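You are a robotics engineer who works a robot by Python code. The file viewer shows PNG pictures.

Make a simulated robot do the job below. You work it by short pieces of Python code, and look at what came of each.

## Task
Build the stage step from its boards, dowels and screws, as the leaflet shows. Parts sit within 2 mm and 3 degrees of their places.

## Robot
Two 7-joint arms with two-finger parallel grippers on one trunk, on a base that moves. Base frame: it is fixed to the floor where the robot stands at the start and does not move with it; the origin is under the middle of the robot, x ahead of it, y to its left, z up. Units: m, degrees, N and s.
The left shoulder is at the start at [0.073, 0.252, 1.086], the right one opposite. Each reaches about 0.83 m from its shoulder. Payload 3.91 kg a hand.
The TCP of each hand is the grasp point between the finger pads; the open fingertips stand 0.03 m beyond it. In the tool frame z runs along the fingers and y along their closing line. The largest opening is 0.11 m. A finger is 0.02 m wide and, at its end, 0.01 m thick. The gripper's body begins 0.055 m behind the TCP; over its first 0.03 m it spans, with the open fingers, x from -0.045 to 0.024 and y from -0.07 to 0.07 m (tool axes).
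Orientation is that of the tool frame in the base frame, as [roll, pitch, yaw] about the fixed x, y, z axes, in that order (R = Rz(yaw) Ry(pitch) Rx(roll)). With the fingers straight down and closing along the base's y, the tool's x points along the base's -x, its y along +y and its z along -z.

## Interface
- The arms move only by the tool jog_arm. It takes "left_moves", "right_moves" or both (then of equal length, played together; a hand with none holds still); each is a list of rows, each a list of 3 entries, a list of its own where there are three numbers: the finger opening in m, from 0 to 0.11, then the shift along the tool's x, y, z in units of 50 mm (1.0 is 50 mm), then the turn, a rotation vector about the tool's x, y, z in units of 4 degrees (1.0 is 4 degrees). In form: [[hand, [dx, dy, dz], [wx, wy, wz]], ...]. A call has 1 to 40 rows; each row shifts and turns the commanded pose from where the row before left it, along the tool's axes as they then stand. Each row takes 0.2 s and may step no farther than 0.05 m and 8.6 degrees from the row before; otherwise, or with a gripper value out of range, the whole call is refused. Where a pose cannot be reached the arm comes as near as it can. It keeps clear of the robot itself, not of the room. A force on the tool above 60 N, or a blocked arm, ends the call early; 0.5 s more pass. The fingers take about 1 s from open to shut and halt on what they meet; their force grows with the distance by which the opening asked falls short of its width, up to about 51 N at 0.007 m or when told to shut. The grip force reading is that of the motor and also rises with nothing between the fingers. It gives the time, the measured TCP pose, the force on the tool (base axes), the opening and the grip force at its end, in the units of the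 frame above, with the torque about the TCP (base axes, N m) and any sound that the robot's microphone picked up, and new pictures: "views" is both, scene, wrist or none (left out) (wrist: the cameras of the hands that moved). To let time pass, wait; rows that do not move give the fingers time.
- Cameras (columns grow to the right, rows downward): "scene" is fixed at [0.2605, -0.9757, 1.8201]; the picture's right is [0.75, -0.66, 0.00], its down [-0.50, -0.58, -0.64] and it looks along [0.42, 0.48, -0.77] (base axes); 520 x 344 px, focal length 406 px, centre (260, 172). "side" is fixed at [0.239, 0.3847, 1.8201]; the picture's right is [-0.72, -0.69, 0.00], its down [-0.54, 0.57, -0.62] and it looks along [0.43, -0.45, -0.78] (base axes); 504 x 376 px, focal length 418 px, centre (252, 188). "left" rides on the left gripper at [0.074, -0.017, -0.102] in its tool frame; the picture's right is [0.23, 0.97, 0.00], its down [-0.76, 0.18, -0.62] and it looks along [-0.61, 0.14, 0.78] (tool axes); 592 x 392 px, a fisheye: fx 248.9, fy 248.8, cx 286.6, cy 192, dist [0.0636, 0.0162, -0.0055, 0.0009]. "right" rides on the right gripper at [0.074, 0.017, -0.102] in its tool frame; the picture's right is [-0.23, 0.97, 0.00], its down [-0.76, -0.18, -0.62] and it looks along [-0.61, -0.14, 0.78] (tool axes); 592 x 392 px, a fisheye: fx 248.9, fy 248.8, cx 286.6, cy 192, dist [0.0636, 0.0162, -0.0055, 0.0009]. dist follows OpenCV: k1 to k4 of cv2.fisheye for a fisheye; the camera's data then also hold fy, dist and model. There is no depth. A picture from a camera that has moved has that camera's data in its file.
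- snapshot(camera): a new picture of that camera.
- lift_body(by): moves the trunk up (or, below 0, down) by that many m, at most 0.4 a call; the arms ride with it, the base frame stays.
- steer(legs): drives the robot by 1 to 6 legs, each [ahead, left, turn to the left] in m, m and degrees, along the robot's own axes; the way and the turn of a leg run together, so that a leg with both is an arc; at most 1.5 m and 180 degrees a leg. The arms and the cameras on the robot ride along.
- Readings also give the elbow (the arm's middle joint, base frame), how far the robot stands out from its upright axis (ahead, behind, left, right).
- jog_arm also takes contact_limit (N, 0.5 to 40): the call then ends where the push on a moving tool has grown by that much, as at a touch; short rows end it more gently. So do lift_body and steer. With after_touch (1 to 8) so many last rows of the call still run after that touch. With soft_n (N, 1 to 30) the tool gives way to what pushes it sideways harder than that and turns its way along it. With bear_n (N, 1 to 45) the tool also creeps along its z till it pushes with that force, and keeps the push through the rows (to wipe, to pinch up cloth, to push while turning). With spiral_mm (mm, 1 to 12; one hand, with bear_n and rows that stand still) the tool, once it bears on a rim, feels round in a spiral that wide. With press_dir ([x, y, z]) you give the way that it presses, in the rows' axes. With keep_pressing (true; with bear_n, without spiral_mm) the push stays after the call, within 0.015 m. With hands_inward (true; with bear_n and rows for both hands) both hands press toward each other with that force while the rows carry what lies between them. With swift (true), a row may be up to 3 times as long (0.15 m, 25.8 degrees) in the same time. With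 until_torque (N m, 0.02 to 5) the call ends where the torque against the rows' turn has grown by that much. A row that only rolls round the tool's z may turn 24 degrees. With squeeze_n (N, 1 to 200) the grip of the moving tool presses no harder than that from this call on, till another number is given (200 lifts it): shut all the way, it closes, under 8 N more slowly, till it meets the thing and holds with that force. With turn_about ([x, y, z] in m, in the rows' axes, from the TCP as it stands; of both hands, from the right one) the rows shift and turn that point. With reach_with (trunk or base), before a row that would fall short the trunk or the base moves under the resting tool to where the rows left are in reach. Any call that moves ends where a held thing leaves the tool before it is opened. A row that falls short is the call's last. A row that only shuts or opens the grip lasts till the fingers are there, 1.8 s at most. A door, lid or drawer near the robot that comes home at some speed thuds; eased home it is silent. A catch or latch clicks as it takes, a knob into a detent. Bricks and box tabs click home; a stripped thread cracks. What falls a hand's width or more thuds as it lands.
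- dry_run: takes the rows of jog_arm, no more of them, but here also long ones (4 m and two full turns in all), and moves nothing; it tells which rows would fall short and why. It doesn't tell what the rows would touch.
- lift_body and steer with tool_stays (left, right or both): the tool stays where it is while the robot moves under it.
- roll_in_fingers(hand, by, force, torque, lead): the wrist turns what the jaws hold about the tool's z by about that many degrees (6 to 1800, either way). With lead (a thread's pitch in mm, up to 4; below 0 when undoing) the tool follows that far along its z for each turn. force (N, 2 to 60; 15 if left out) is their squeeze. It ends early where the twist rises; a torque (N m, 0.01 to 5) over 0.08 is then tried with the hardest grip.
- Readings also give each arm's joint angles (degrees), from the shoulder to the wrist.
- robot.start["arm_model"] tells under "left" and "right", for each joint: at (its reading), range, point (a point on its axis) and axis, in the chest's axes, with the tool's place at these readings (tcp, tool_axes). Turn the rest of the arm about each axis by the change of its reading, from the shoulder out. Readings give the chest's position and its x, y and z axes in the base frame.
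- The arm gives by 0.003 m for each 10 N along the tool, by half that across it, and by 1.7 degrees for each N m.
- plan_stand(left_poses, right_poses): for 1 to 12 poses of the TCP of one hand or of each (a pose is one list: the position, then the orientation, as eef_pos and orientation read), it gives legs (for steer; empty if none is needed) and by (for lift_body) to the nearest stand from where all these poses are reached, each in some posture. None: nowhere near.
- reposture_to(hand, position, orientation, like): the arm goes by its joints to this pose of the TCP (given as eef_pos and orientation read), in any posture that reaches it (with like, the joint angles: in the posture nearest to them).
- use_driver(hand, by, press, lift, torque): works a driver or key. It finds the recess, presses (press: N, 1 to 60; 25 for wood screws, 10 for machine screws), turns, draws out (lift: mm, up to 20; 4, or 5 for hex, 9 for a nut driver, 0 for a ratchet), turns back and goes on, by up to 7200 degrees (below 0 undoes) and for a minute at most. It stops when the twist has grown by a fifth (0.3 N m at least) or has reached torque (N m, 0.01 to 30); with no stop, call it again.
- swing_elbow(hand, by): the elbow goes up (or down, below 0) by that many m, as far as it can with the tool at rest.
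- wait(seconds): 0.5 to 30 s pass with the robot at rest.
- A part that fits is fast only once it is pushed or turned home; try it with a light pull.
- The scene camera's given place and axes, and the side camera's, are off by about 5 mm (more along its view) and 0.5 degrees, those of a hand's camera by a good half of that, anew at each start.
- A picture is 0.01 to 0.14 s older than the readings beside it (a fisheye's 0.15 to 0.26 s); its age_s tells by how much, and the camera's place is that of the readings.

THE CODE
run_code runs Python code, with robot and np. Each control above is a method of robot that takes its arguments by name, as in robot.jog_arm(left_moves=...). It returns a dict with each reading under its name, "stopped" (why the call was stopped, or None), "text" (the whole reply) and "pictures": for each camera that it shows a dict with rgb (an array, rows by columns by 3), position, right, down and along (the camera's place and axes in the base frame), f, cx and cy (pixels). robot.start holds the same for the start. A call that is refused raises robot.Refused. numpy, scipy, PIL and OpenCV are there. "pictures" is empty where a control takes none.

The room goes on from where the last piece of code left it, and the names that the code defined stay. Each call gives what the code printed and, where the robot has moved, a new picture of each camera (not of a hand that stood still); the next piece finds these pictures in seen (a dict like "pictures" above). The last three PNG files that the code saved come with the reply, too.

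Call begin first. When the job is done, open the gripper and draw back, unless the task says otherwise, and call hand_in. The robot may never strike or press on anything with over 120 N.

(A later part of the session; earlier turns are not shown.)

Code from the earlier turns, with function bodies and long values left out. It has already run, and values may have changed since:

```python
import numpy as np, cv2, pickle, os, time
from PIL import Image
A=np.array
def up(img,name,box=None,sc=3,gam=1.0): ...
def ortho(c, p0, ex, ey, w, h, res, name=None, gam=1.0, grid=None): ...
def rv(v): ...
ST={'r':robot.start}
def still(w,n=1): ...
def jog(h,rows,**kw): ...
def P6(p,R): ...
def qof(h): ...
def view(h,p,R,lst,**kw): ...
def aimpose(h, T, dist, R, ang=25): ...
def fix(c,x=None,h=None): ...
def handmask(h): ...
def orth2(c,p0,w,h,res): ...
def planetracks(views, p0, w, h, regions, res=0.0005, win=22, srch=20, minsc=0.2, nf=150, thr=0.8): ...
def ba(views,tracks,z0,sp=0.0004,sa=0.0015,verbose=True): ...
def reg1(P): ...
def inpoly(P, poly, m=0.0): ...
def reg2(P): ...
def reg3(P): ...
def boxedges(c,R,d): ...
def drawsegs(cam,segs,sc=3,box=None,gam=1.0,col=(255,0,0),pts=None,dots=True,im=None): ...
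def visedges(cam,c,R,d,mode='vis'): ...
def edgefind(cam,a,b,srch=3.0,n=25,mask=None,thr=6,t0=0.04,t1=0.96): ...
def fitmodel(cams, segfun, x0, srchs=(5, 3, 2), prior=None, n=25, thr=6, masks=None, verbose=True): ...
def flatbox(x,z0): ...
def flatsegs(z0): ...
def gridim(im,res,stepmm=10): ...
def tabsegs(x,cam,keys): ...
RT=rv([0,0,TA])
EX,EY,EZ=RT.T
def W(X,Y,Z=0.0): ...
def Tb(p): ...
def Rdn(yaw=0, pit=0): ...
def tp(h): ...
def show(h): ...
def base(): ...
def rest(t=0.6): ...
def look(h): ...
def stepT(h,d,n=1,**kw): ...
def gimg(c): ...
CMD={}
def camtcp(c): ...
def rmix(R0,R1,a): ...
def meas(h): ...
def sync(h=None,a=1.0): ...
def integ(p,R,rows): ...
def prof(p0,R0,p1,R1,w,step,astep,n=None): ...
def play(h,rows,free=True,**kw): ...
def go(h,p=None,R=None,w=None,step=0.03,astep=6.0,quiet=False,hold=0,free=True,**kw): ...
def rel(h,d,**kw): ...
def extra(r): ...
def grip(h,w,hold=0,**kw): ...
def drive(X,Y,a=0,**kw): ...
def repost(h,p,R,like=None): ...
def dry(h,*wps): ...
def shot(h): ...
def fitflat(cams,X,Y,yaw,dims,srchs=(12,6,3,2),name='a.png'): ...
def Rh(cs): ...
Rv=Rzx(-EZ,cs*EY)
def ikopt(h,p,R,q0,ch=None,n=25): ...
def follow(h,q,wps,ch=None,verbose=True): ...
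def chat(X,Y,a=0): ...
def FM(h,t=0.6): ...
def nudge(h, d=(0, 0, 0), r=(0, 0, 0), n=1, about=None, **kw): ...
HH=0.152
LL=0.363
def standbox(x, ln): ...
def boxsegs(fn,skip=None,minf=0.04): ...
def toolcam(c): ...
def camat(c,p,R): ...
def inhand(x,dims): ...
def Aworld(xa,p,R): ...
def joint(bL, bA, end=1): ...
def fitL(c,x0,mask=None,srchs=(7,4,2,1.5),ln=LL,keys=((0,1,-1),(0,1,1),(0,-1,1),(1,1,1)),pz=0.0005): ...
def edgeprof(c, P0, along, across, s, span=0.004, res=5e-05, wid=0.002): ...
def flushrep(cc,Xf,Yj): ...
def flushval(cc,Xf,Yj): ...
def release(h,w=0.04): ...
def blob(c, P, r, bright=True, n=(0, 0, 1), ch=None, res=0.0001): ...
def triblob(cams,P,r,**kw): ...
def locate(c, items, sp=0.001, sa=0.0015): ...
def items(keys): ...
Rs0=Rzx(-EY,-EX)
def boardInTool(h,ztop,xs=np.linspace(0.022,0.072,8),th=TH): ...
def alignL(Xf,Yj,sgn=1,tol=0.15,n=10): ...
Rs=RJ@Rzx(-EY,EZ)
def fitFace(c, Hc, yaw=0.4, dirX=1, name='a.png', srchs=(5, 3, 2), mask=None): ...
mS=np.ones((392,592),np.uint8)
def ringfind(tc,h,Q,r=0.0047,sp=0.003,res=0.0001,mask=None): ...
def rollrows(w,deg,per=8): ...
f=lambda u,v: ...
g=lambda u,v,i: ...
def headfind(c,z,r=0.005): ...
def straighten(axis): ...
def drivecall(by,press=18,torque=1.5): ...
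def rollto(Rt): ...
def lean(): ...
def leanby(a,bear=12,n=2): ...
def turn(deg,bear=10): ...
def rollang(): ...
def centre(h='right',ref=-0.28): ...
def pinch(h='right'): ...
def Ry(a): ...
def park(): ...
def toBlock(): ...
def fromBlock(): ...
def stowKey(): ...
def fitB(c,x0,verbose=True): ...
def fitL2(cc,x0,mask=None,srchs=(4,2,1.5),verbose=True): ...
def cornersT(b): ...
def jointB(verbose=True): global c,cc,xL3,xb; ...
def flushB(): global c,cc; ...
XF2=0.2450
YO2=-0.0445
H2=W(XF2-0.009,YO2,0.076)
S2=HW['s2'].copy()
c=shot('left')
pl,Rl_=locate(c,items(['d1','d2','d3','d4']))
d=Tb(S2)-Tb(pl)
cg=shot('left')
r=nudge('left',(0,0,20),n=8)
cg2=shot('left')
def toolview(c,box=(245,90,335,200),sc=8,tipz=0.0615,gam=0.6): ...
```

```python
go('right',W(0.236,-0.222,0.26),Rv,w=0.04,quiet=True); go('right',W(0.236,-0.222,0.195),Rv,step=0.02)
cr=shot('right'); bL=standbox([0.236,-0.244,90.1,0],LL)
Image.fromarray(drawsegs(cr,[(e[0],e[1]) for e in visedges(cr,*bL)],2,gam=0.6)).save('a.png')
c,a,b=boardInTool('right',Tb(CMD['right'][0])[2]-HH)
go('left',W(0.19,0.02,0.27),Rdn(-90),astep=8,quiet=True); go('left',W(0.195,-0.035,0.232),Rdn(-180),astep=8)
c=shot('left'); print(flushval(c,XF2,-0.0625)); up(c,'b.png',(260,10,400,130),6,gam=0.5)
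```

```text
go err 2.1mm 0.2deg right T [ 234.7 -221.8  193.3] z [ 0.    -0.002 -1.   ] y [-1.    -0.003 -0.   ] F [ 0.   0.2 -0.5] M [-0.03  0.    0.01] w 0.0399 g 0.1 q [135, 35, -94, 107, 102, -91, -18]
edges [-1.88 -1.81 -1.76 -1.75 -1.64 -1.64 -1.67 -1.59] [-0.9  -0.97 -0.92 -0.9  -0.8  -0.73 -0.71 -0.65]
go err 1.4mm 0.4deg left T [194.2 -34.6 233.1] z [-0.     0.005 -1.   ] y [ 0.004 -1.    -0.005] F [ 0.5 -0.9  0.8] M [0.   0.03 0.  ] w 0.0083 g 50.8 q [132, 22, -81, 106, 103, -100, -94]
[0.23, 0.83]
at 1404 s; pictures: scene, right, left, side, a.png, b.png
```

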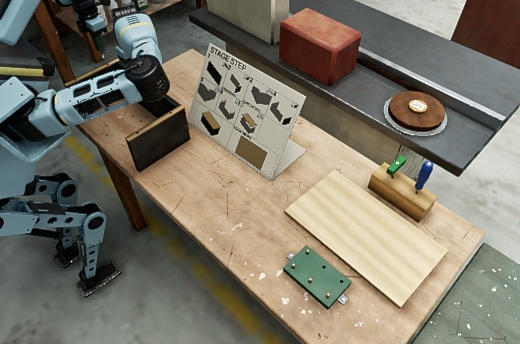

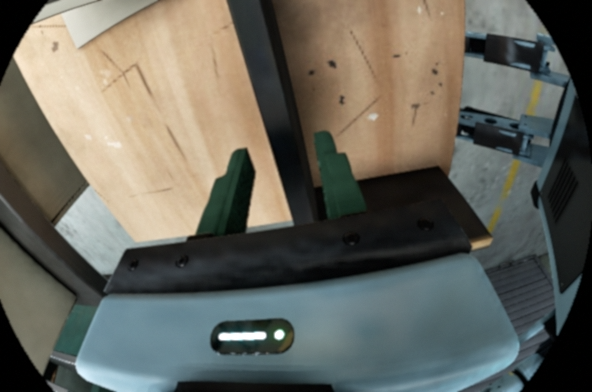

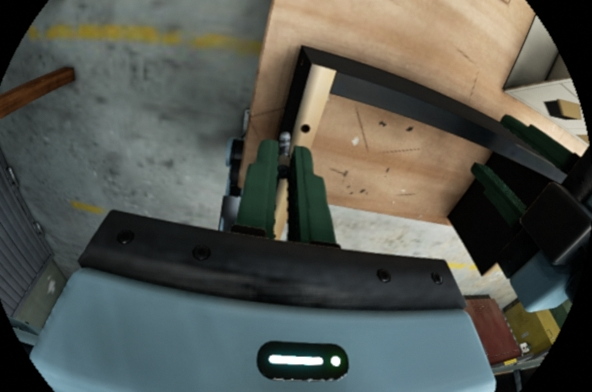

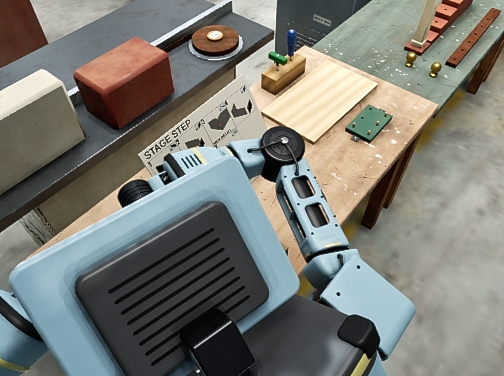

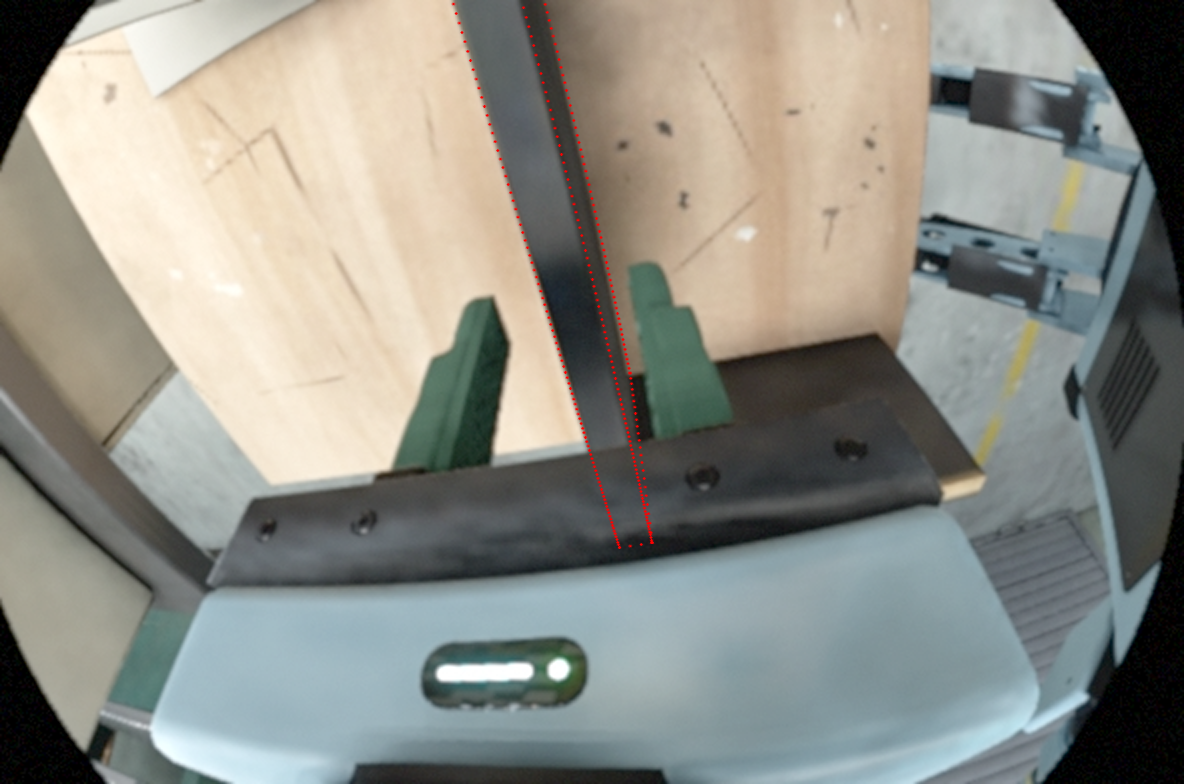

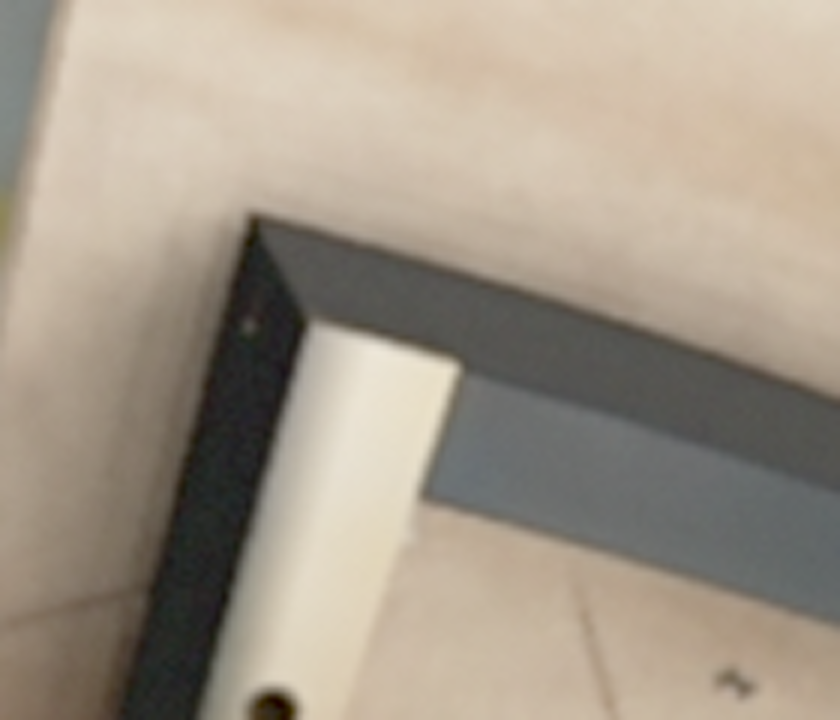

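```python
go('right',W(0.2367,-0.222,0.124),Rv,step=0.012,contact_limit=5)
centre(); 
pinch('right'); 
for i in range(2):
    c=shot('left'); print(flushval(c,XF2,-0.0625),np.round(FM('right'),2))
up(c,'b.png',(260,10,400,130),6,gam=0.5); print('lean',lean())
```

```text
go err 2.0mm 0.2deg right T [ 236.8 -220.   124.2] z [ 0.    -0.002 -1.   ] y [-1.    -0.003 -0.   ] F [0.6 0.4 0.2] M [ 0.    0.02 -0.01] w 0.0399 g 0.0 q [131, 36, -98, 109, 96, -85, -17]
edges [-0.73 -0.8  -0.75 -0.65 -0.63 -0.58 -0.53 -0.56] [ 0.87 -3.12  0.35  0.47  0.53  0.58  0.62  0.63]
off 0.08 yaw 0.19
right T [ 236.8 -220.2  123.7] z [-0.002 -0.002 -1.   ] y [-1.    -0.001  0.002] F [-0.9 -1.2  0. ] M [-0.02 -0.03  0.  ] w 0.0178 g 50.9 q [131, 36, -98, 109, 96, -85, -17]
[0.22, 0.78] [[ 1.08 -1.68  0.1 ]
 [-0.01  0.05 -0.03]]
[0.21, 0.69] [[ 0.16 -0.61 -0.4 ]
 [-0.04 -0.08 -0.02]]
lean -0.08114522586153491
at 1413 s; pictures: scene, right, side, b.png
```

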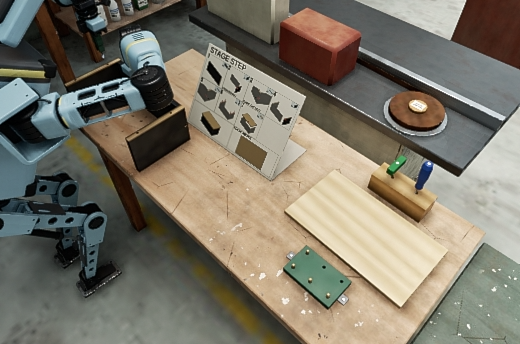

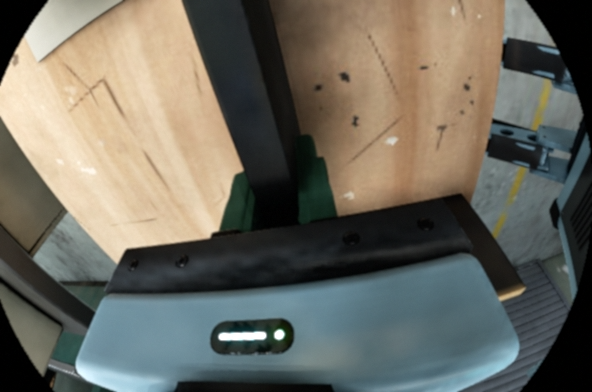

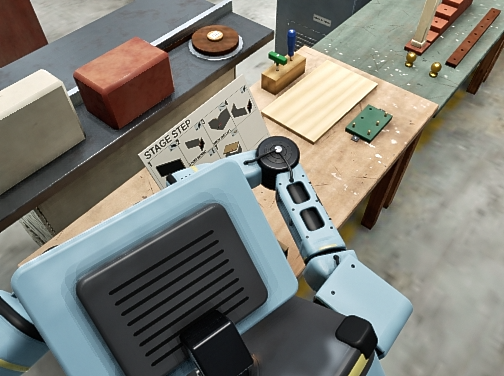

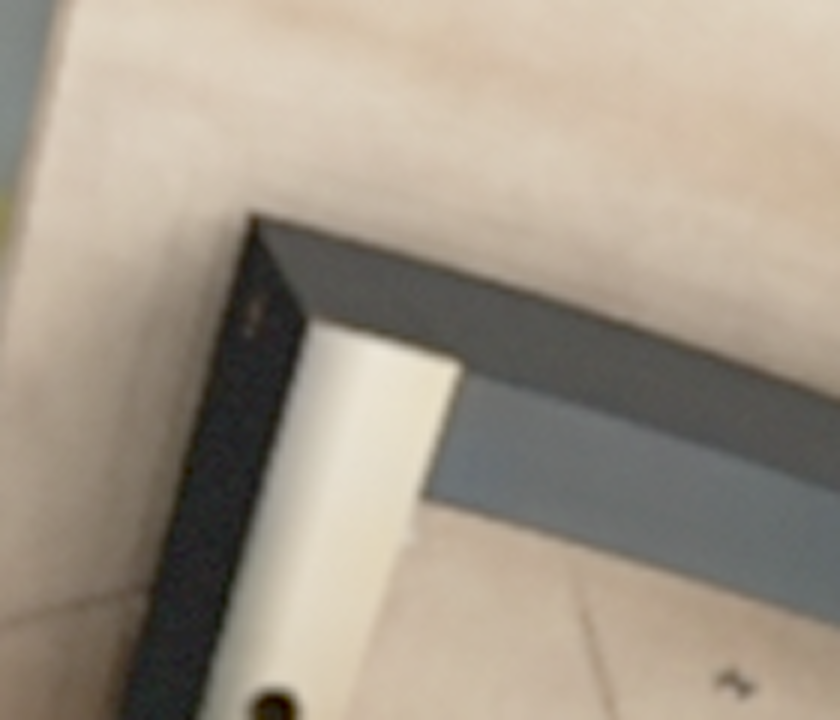

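```python
RJ=RT@rv([0,0,0.1])@RT.T
Rs=RJ@RT@A([[0,-1.,0],[0,0,-1],[1,0,0]]); Rs90=RJ@Rs0; AXS=Rs[:,2].copy(); SAX=W(0.2363,-0.222,0.076)
go('left',W(0.20,0.04,0.27),Rdn(-90),astep=8,quiet=True); go('left',W(0.236,0.14,0.22),Rdn(),astep=8,quiet=True)
go('left',W(0.236,0.11,0.12),Rs0,quiet=True); go('left',W(0.236,0.08,0.075),Rs)
c=shot('left'); h,Q=fitFace(c,H2,0.0,-1,mask=mS); print(h*1000,np.round(Q,4))
tc=toolcam(c); h2_,im=ringfind(tc,h,Q); print(h2_*1000); Image.fromarray((255*(im.clip(0,255)/255)**0.5).astype(np.uint8)).resize((600,600)).save('b.png')
```

```text
go err 1.3mm 0.4deg left T [234.8  80.3  75.3] z [ 0.003 -1.    -0.004] y [-1.    -0.003  0.005] F [-0.7  0.3 -0.1] M [-0.02  0.    0.  ] w 0.0083 g 51.1 q [59, 49, -41, 97, 145, -59, 89]
fit n 179 med 0.10 px
[(0, 40), (1, 79), (3, 54)] dx [ 0.7666 -3.8073 -3.168  -4.1451  1.7718 -0.243 ]
[  1.7251  -3.7534 121.5064] [[ 0.0034 -0.0052  1.    ]
 [-1.     -0.0065  0.0034]
 [ 0.0064 -1.     -0.0052]]
[  1.618   -1.6538 121.4934]
at 1426 s; pictures: scene, left, side, a.png, b.png
```

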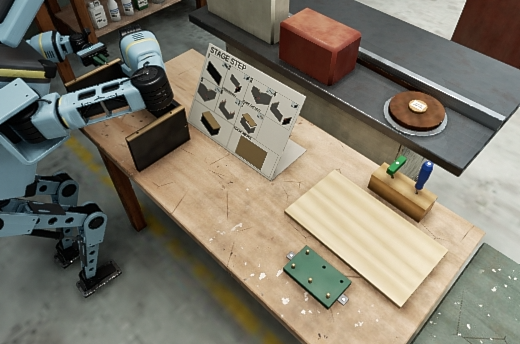

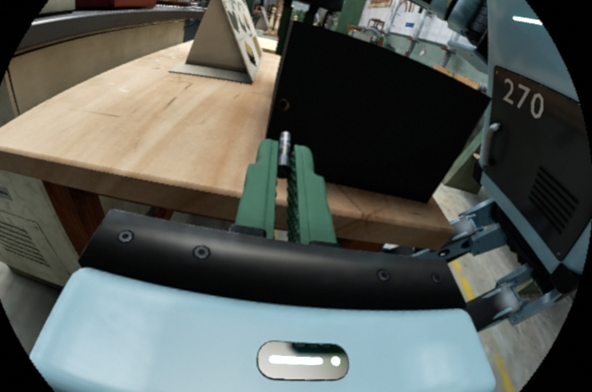

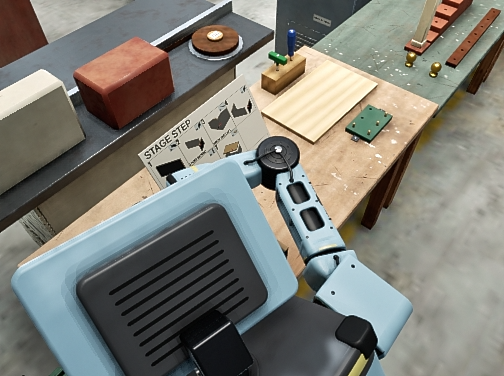

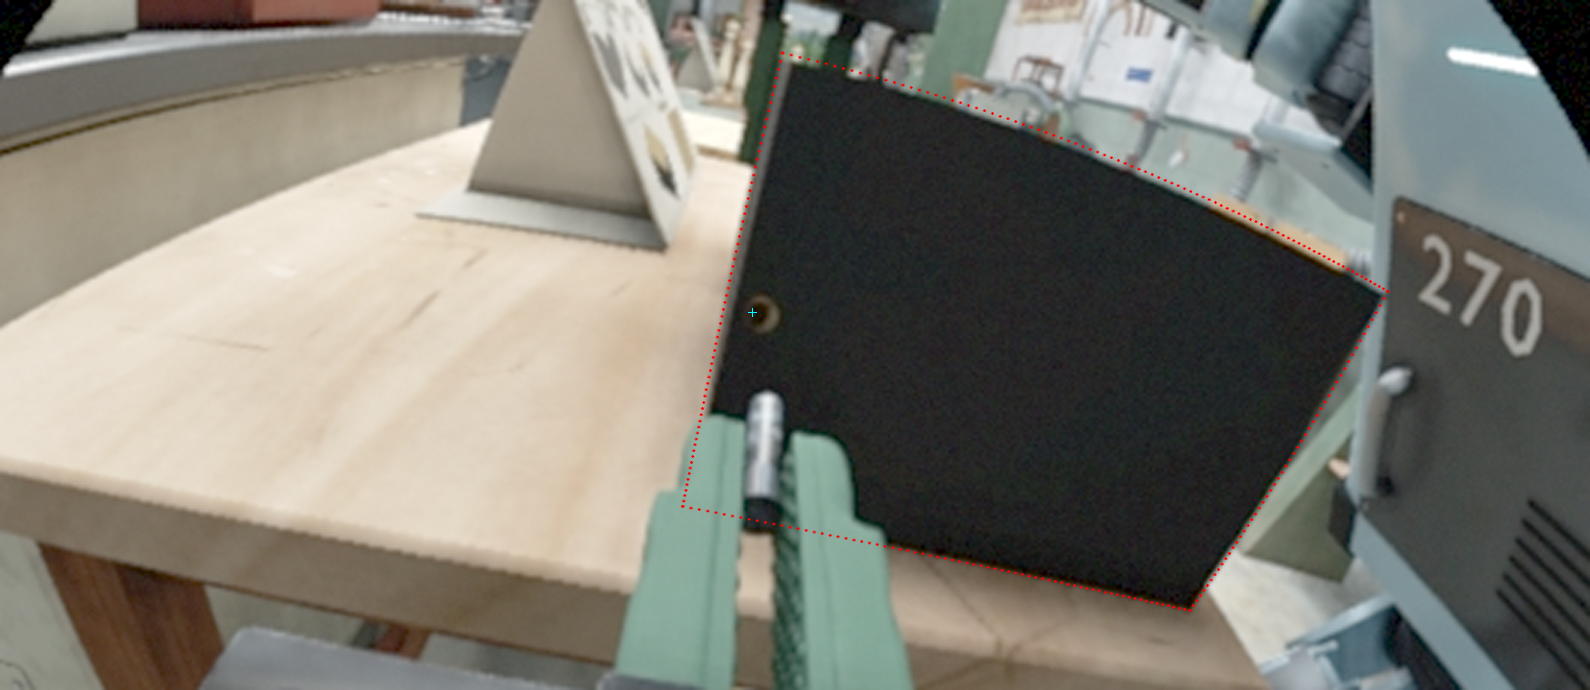

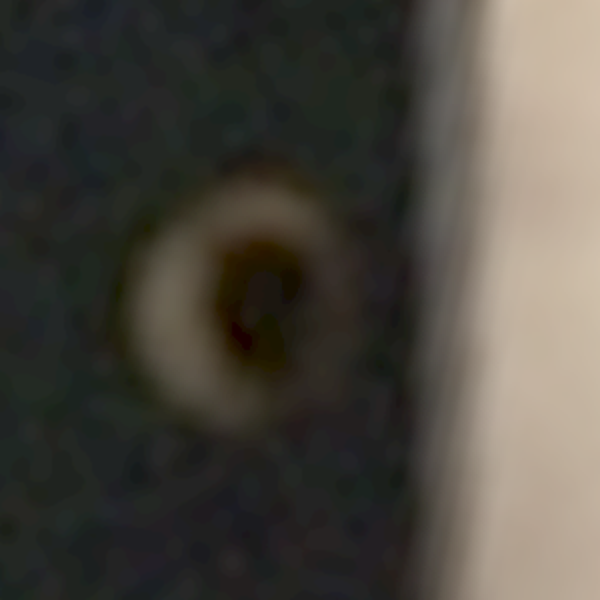

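```python
def ringview(c,name=None,z=None):
    p0,R0=camtcp(c); tc=toolcam(c); z=(R0.T@(H2-p0))[2] if z is None else z
    im=ortho(tc,A([0,0,z]),A([0,1.,0]),A([-1.,0,0]),0.024,0.024,0.00005,gam=0.5).copy()
    n=im.shape[0]//2
    for k in range(-10,11,2):
        cv2.line(im,(n+k*20,0),(n+k*20,8),(255,255,0),1); cv2.line(im,(0,n+k*20),(8,n+k*20),(255,255,0),1)
    cv2.drawMarker(im,(n,n),(0,255,255),cv2.MARKER_CROSS,15,1)
    for a in np.radians(np.arange(0,360,10)): cv2.circle(im,(int(n+120*np.cos(a)),int(n+120*np.sin(a))),1,(255,0,0),-1)
    print('depth %.1f'%(z*1000),'pose-based',np.round(R0.T@(H2-p0)*1000,1)); return im
ims=[ringview(c)]
nudge('left',(0.7,-42,0.5),n=6); c=shot('left'); ims.append(ringview(c))
nudge('left',(0,-12,0),n=4); c=shot('left'); ims.append(ringview(c)); show('left')
Image.fromarray(np.hstack(ims)).save('a.png'); Image.fromarray(toolview(c,gam=0.5)).save('b.png')
```

```text
depth 124.7 pose-based [  1.    0.1 124.7]
depth 82.3 pose-based [-0.7  2.  82.3]
depth 70.4 pose-based [-1.   0.4 70.4]
left T [238.3  25.9  74.5] z [ 0.001 -1.    -0.006] y [-1.    -0.001  0.004] F [-0.7 -0.6 -0.3] M [-0.02 -0.03  0.03] w 0.0083 g 50.7 q [62, 44, -44, 99, 139, -53, 93]
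at 1430 s; pictures: scene, left, side, a.png, b.png
```

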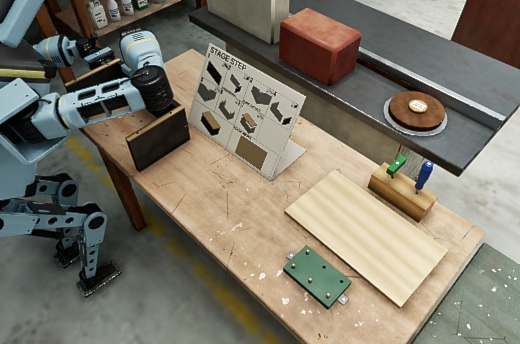

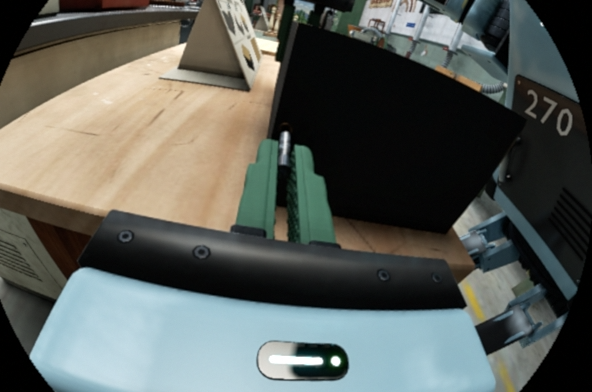

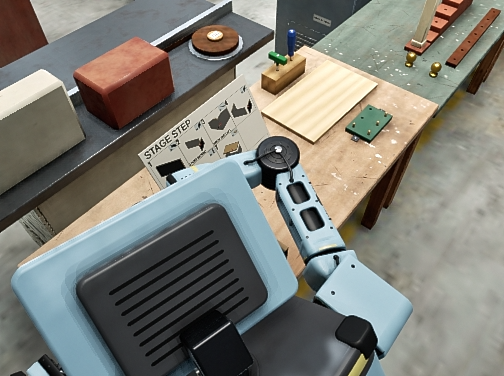

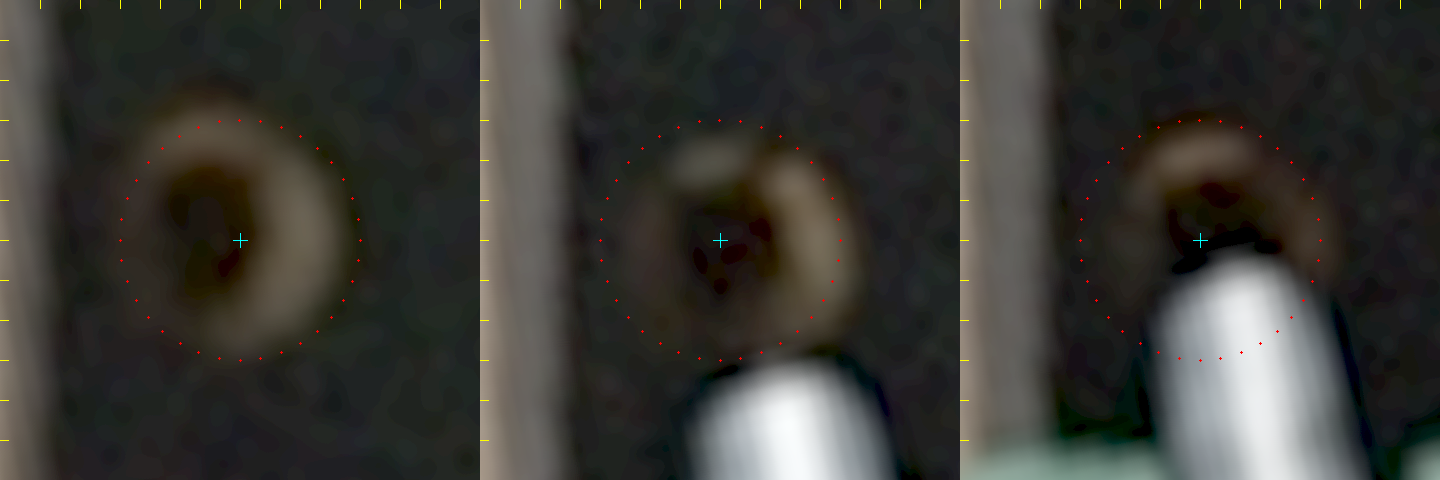

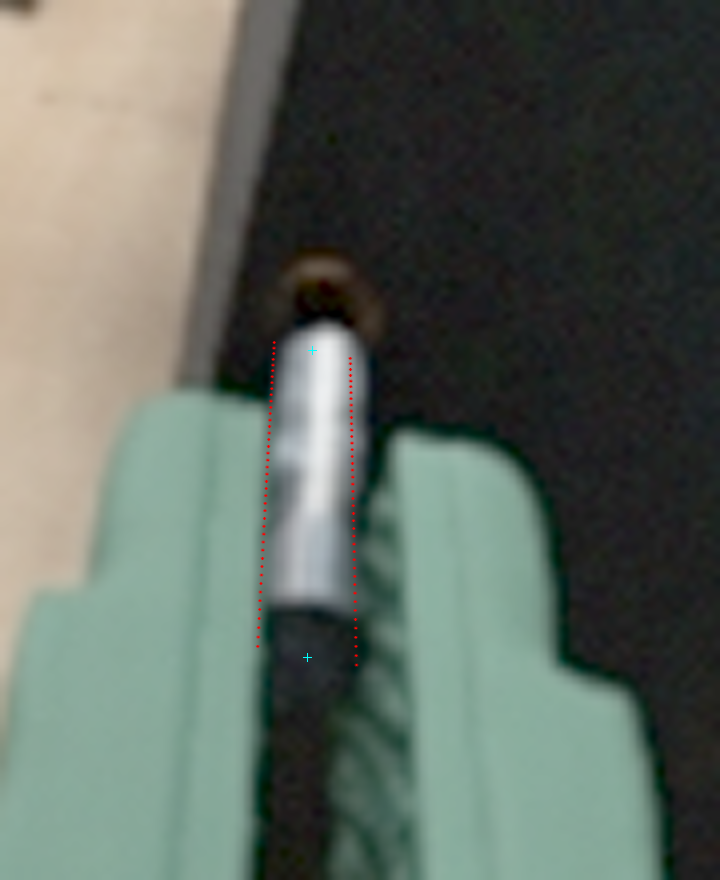

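```python
nudge('left',(0,-7,0),n=3)
for i in range(14):
    r=nudge('left',(0,-2 if i<9 else -1,0)); F,M=FM('left'); Fr=RT.T@A(ST['r']['right_ft_force'])
    dep=(YO2-(Tb(CMD['left'][0])[1]-0.0615))*1000
    print('depth %.1f'%dep,np.round(F,1),np.round(M,2),'R',np.round(Fr,1))
    if F[1]>3.5 or np.hypot(F[0],F[2])>4: break
c=shot('left'); Image.fromarray(toolview(c,gam=0.5)).save('b.png'); show('left')
```

```text
depth -0.1 [-0.3  0.1 -0.2] [ 0.01 -0.01  0.  ] R [0.8 0.6 0.7]
depth 1.9 [ 1.   0.2 -0.4] [-0.02  0.01  0.01] R [-0.2 -0.4  0.2]
depth 3.9 [0.3 0.1 0.2] [-0.01 -0.01  0.02] R [-0.2 -0.1  0.1]
depth 5.9 [0.8 0.2 0.7] [-0.   -0.01  0.07] R [-0.1  0.6 -0.9]
depth 7.9 [-1.2 -0.6  0.5] [-0.02  0.   -0.04] R [-0.9  0.8  0. ]
depth 9.9 [-0.1  0.6 -0.5] [0.   0.   0.03] R [-0.9 -0.6  0.6]
depth 11.9 [-0.5  0.3 -0.1] [ 0.03 -0.01  0.  ] R [ 0.1  0.1 -0.6]
depth 13.9 [ 0.4  0.4 -0.8] [0.01 0.03 0.02] R [-1.5 -0.1  0.7]
depth 15.9 [ 0.9  0.  -0.1] [-0.   -0.03 -0.02] R [ 0.3 -0.2  0.5]
depth 16.9 [-0.3 -0.3 -0.4] [-0.03 -0.02  0.02] R [ 0.2 -0.4 -0.1]
depth 17.9 [-0.9  0.4 -0.1] [ 0.    0.02 -0.01] R [ 0.7 -0.3  0.3]
depth 18.9 [2.1 3.8 0.8] [-0.   -0.03  0.12] R [-2.4 -1.2  0.4]
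left T [235.9   0.3  74.3] z [ 0.008 -1.    -0.002] y [-1.    -0.008  0.003] F [3.3 2.5 0.7] M [-0.02 -0.02  0.13] w 0.0083 g 51.5 q [62, 41, -46, 100, 137, -49, 95]
at 1445 s; pictures: scene, left, side, b.png
```

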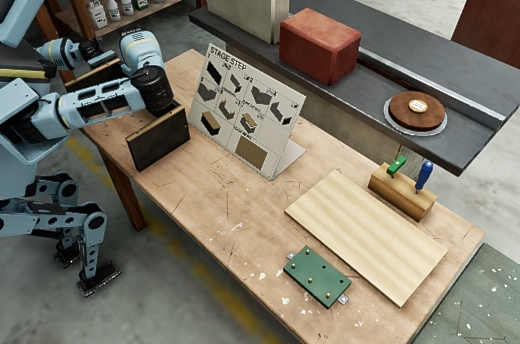

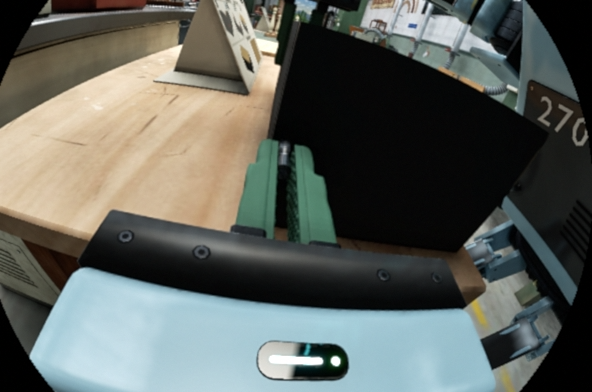

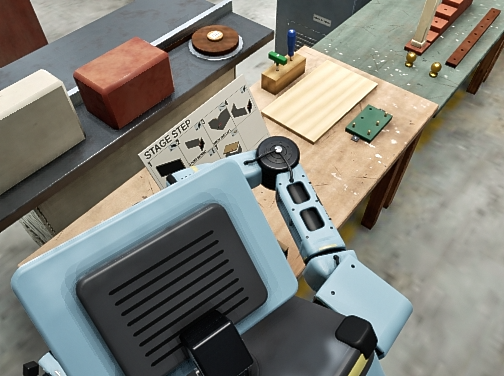

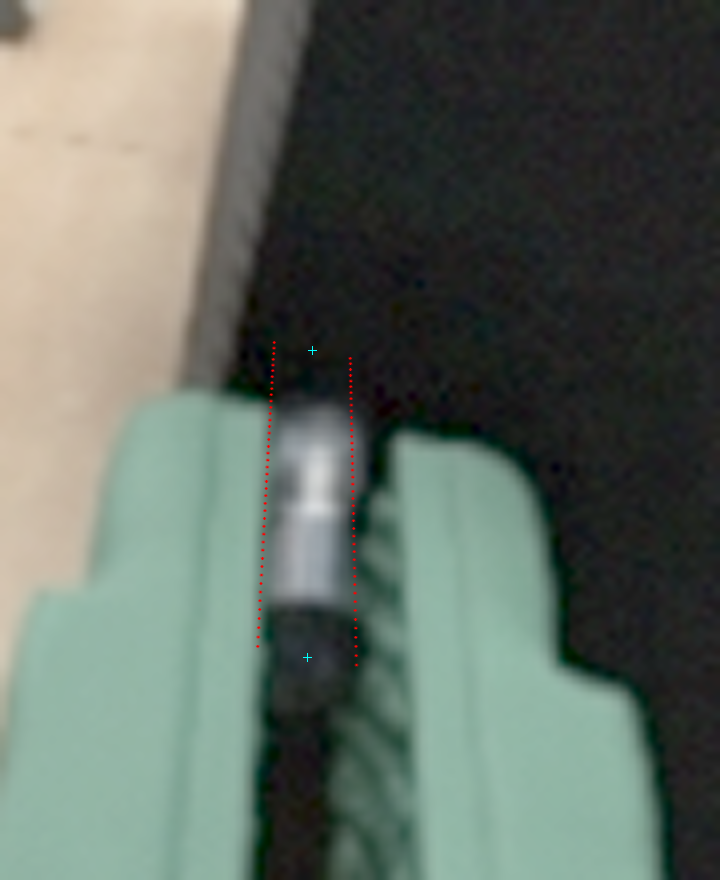

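```python
nudge('left',(0.5,0,0.1)); F,M=FM('left'); print(np.round(F,1),np.round(M,2))
for i in range(4):
    if F[1]>3.5: break
    nudge('left',(0,-0.6,0)); F,M=FM('left'); print(np.round(Tb(CMD['left'][0])*1000,1),np.round(F,1),np.round(M,2))
print(np.round(Tb(meas('left')[0])*1000,1))
r=play('left',still(0.0,3),bear_n=8); extra(r); F,M=FM('left'); print(np.round(Tb(meas('left')[0])*1000,1),np.round(F,1),np.round(M,2))
for i in range(2):
    r=play('left',rollrows(0.0,60,6)+still(0.0,1),bear_n=8); extra(r); F,M=FM('left'); print(np.round(Tb(meas('left')[0])*1000,1),np.round(F,1),np.round(M,2),qof('left')[6],ST['r']['left_gripper_width'])
```

```text
[2.2 2.4 0.3] [ 0.02 -0.02  0.09]
[237.   -2.5  75.7] [ 0.9  3.3 -2.5] [0.03 0.02 0.06]
[237.   -3.1  75.7] [-0.3  2.7 -0.9] [-0.   -0.02  0.02]
[237.   -3.7  75.7] [ 1.3  3.8 -0.9] [0.09 0.02 0.05]
[237.2  -2.3  74.9]
[236.7  -3.2  75.1] [ 1.8  7.7 -0.1] [ 0.01 -0.02  0.08]
[236.4  -5.   74.9] [-0.4  5.7 -0.5] [ 0.07  0.12 -0.07] 42.6 0.0084
[236.6  -6.3  74.6] [ 0.2  5.7 -1.1] [ 0.05  0.12 -0.04] -12.0 0.0083
at 1457 s; pictures: scene, left, side
```

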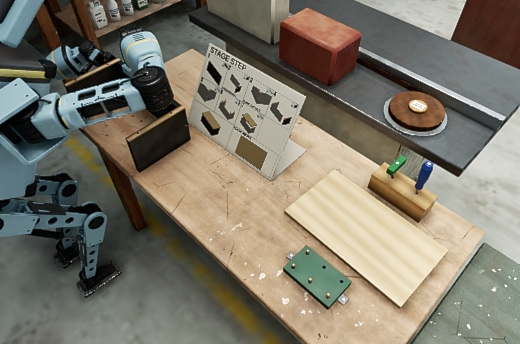

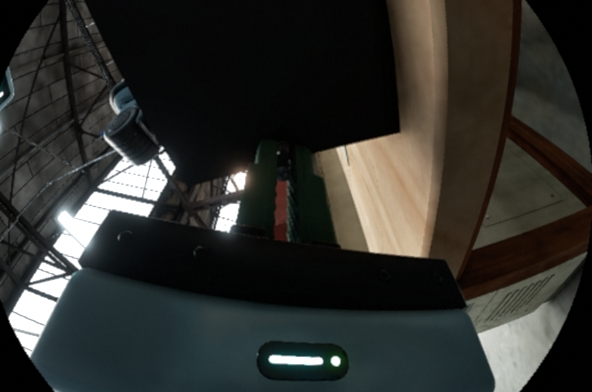

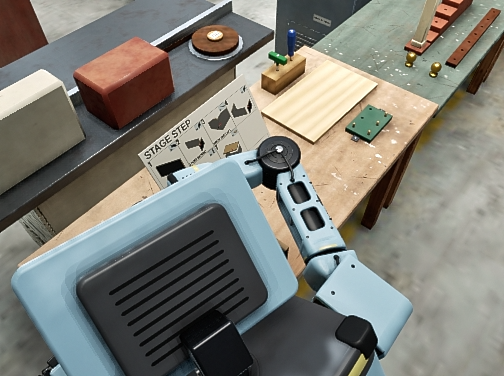

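```python
show('right'); print(np.round(Tb(meas('right')[0])*1000,1)); c=shot('left'); i1=toolview(c,gam=0.4)
for i in range(2):
    r=play('left',rollrows(0.0,60,6)+still(0.0,1),bear_n=7); extra(r); F,M=FM('left'); print(np.round(Tb(meas('left')[0])*1000,1),np.round(F,1),np.round(M,2),qof('left')[6],ST['r']['left_gripper_width'],np.round(Tb(meas('right')[0])*1000,1))
c=shot('left'); Image.fromarray(np.hstack([i1,toolview(c,gam=0.4)])).save('b.png')
```

```text
right T [ 236.1 -222.6  124.3] z [-0.002  0.    -1.   ] y [-1.     0.001  0.002] F [ 2.4 -5.   0.8] M [-0.65  0.92  0.13] w 0.0178 g 50.9 q [131, 36, -98, 109, 96, -85, -17]
[ 236.5 -223.9  124.7]
[236.9  -6.9  75. ] [-0.2  8.  -0.2] [-0.03  0.13 -0.03] -69.0 0.0086 [ 236.4 -223.7  124.7]
[237.4  -8.2  75.7] [-0.8  6.2 -0.6] [-0.02  0.08 -0.05] -127.8 0.0086 [ 236.5 -223.6  124.7]
at 1464 s; pictures: scene, left, side, b.png
```

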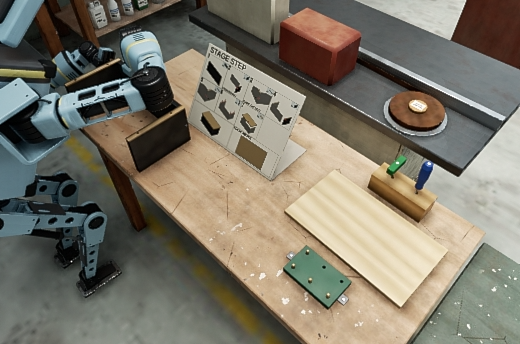

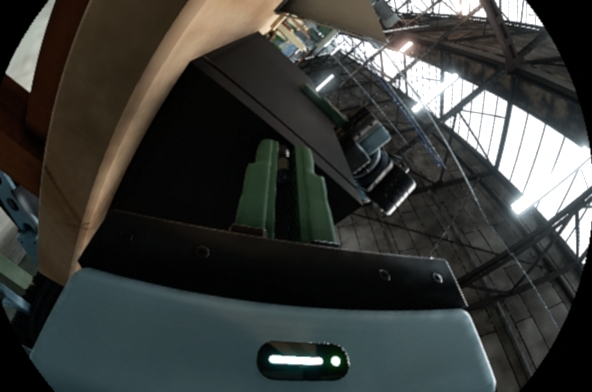

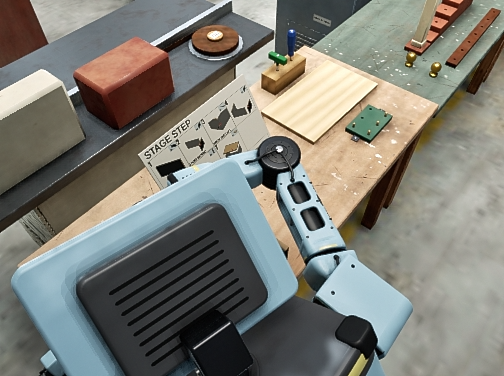

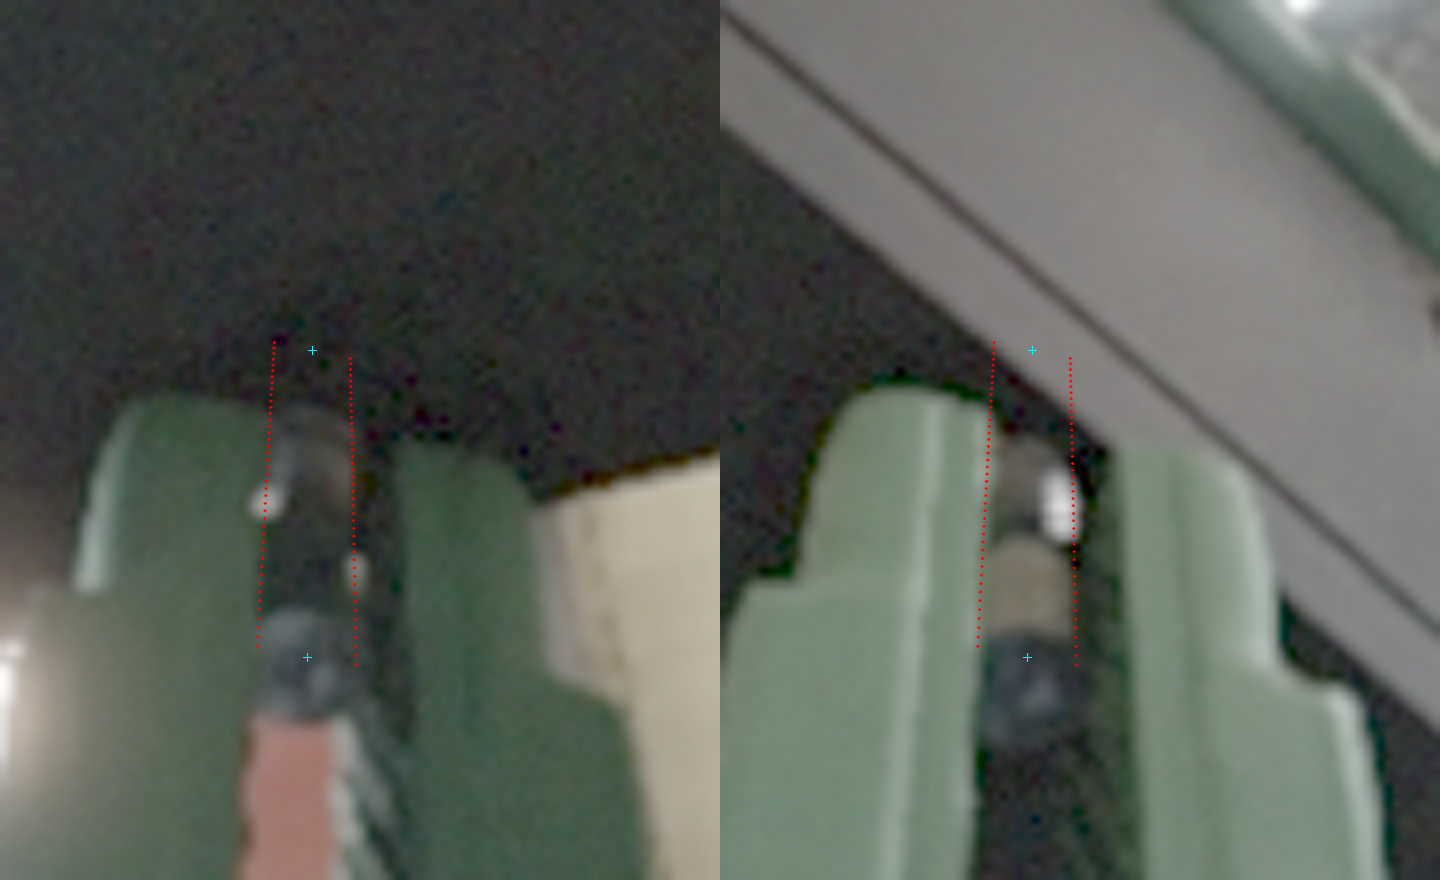

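```python
for i in range(7):
    nudge('left',(0,0.6,0)); F,M=FM('left'); Fr,Mr=RT.T@A(ST['r']['right_ft_force']),RT.T@A(ST['r']['right_torque']); print(np.round(Tb(CMD['left'][0])*1000,1),np.round(F,1),np.round(M,2),'R',np.round(Fr,1),np.round(Mr,2),np.round(Tb(meas('right')[0])*1000,1))
    if F[1]<-2: break
c1=shot('left')
jog('left',still(0.008,2)+still(0.012,2)+still(0.022,3)); show('left'); c2=shot('left')
nudge('left',(0,40,0),n=8); c3=shot('left'); show('right')
Image.fromarray(np.hstack([cv2.resize((255*(k['rgb'][40:230,170:380]/255.)**0.5).astype(np.uint8),None,fx=2.5,fy=2.5,interpolation=cv2.INTER_CUBIC) for k in(c1,c2,c3)])).save('a.png')
```

```text
[237.3  -7.5  75.6] [0.1 6.2 0.3] [-0.01  0.06  0.  ] R [-2.2 -6.9  0.2] [ 0.01 -0.2  -0.14] [ 236.3 -223.6  124.7]
[237.3  -6.9  75.6] [-0.1  6.2  0.1] [ 0.05  0.11 -0.02] R [ 1.4 -6.2  1.4] [-0.34  0.75  0.07] [ 236.2 -223.5  124.7]
[237.3  -6.3  75.6] [-0.   5.4  0.1] [ 0.01  0.1  -0.01] R [-1.7 -6.6 -0.3] [ 0.8  -0.31  0.01] [ 236.4 -223.3  124.7]
[237.3  -5.7  75.6] [ 0.1  5.4 -0.7] [0.02 0.08 0.05] R [-0.4 -7.5  0.1] [ 0.73 -0.49 -0.11] [ 236.9 -223.3  125.2]
[237.3  -5.1  75.6] [0.9 2.6 0.6] [-0.02  0.09  0.  ] R [-0.4 -3.6 -0.3] [ 0.13 -0.4  -0.18] [ 236.  -222.4  124.5]
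[237.3  -4.5  75.6] [-1.1  2.7 -0.1] [-0.06  0.08 -0.06] R [-1.1 -3.9  1. ] [ 0.15 -0.14 -0.1 ] [ 235.6 -221.8  123.8]
[237.3  -3.9  75.6] [ 0.7 -0.6  0.2] [-0.01  0.1   0.07] R [-0.9 -2.   0.3] [ 0.05 -0.4  -0.19] [ 236.6 -221.9  124.2]
left T [236.4  -5.2  75.4] z [ 0.007 -1.     0.002] y [0.505 0.005 0.863] F [-0.2  0.4 -0.4] M [ 0.02 -0.02 -0.01] w 0.022 g 0.0 q [47, 16, -12, 100, 104, -75, -128]
right T [ 236.1 -220.   124. ] z [-0.002  0.002 -1.   ] y [-1.     0.001  0.002] F [-2.1 -0.2  1. ] M [ 0.13 -0.18 -0.14] w 0.0178 g 51.1 q [131, 36, -98, 109, 96, -85, -17]
at 1477 s; pictures: scene, left, side, a.png
```

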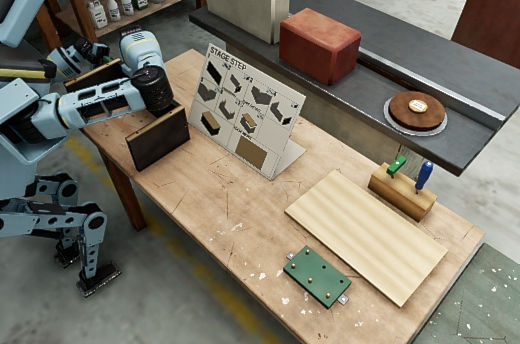

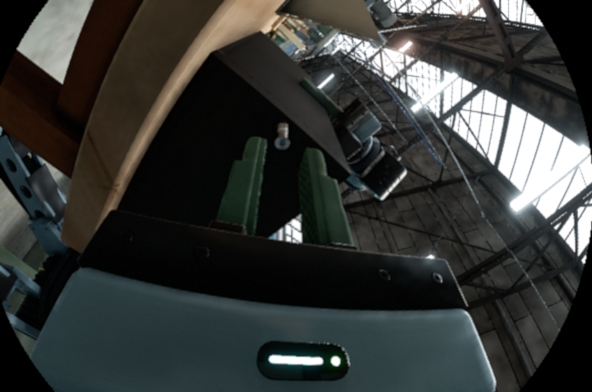

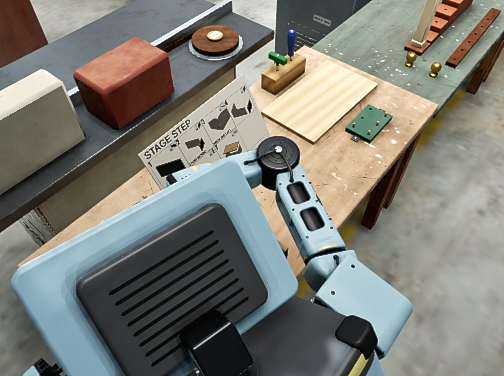

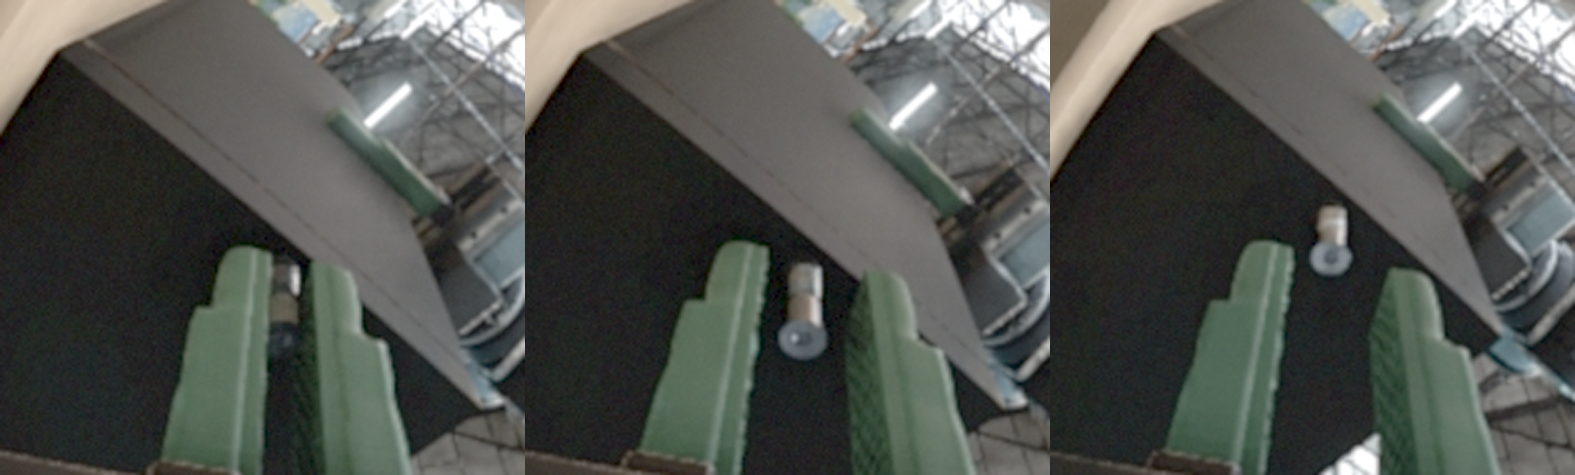

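```python
SV=[c3]
for a in(-80,-80,-80):
    play('left',rollrows(0.022,a,12)); SV.append(shot('left'))
show('left')
Ph,e=triblob(SV,W(0.2363,-0.014,0.076),0.005,n=EY); print(np.round(Tb(Ph)*1000,1),e)
Image.fromarray(np.hstack([drawsegs(k,[],6,(255,105,315,175),gam=0.5,pts=[Ph]) for k in SV])).save('a.png')
```

```text
left T [237.1  34.1  75.4] z [-0.001 -1.    -0.007] y [-1.     0.001 -0.   ] F [-0.4  0.1  0.2] M [ 0.02  0.03 -0.02] w 0.022 g 0.0 q [61, 44, -43, 99, 140, -54, 93]
[241.1 -22.   72. ] [0.6, 2.9, 7.1, 7.2]
at 1484 s; pictures: scene, left, side, a.png
```

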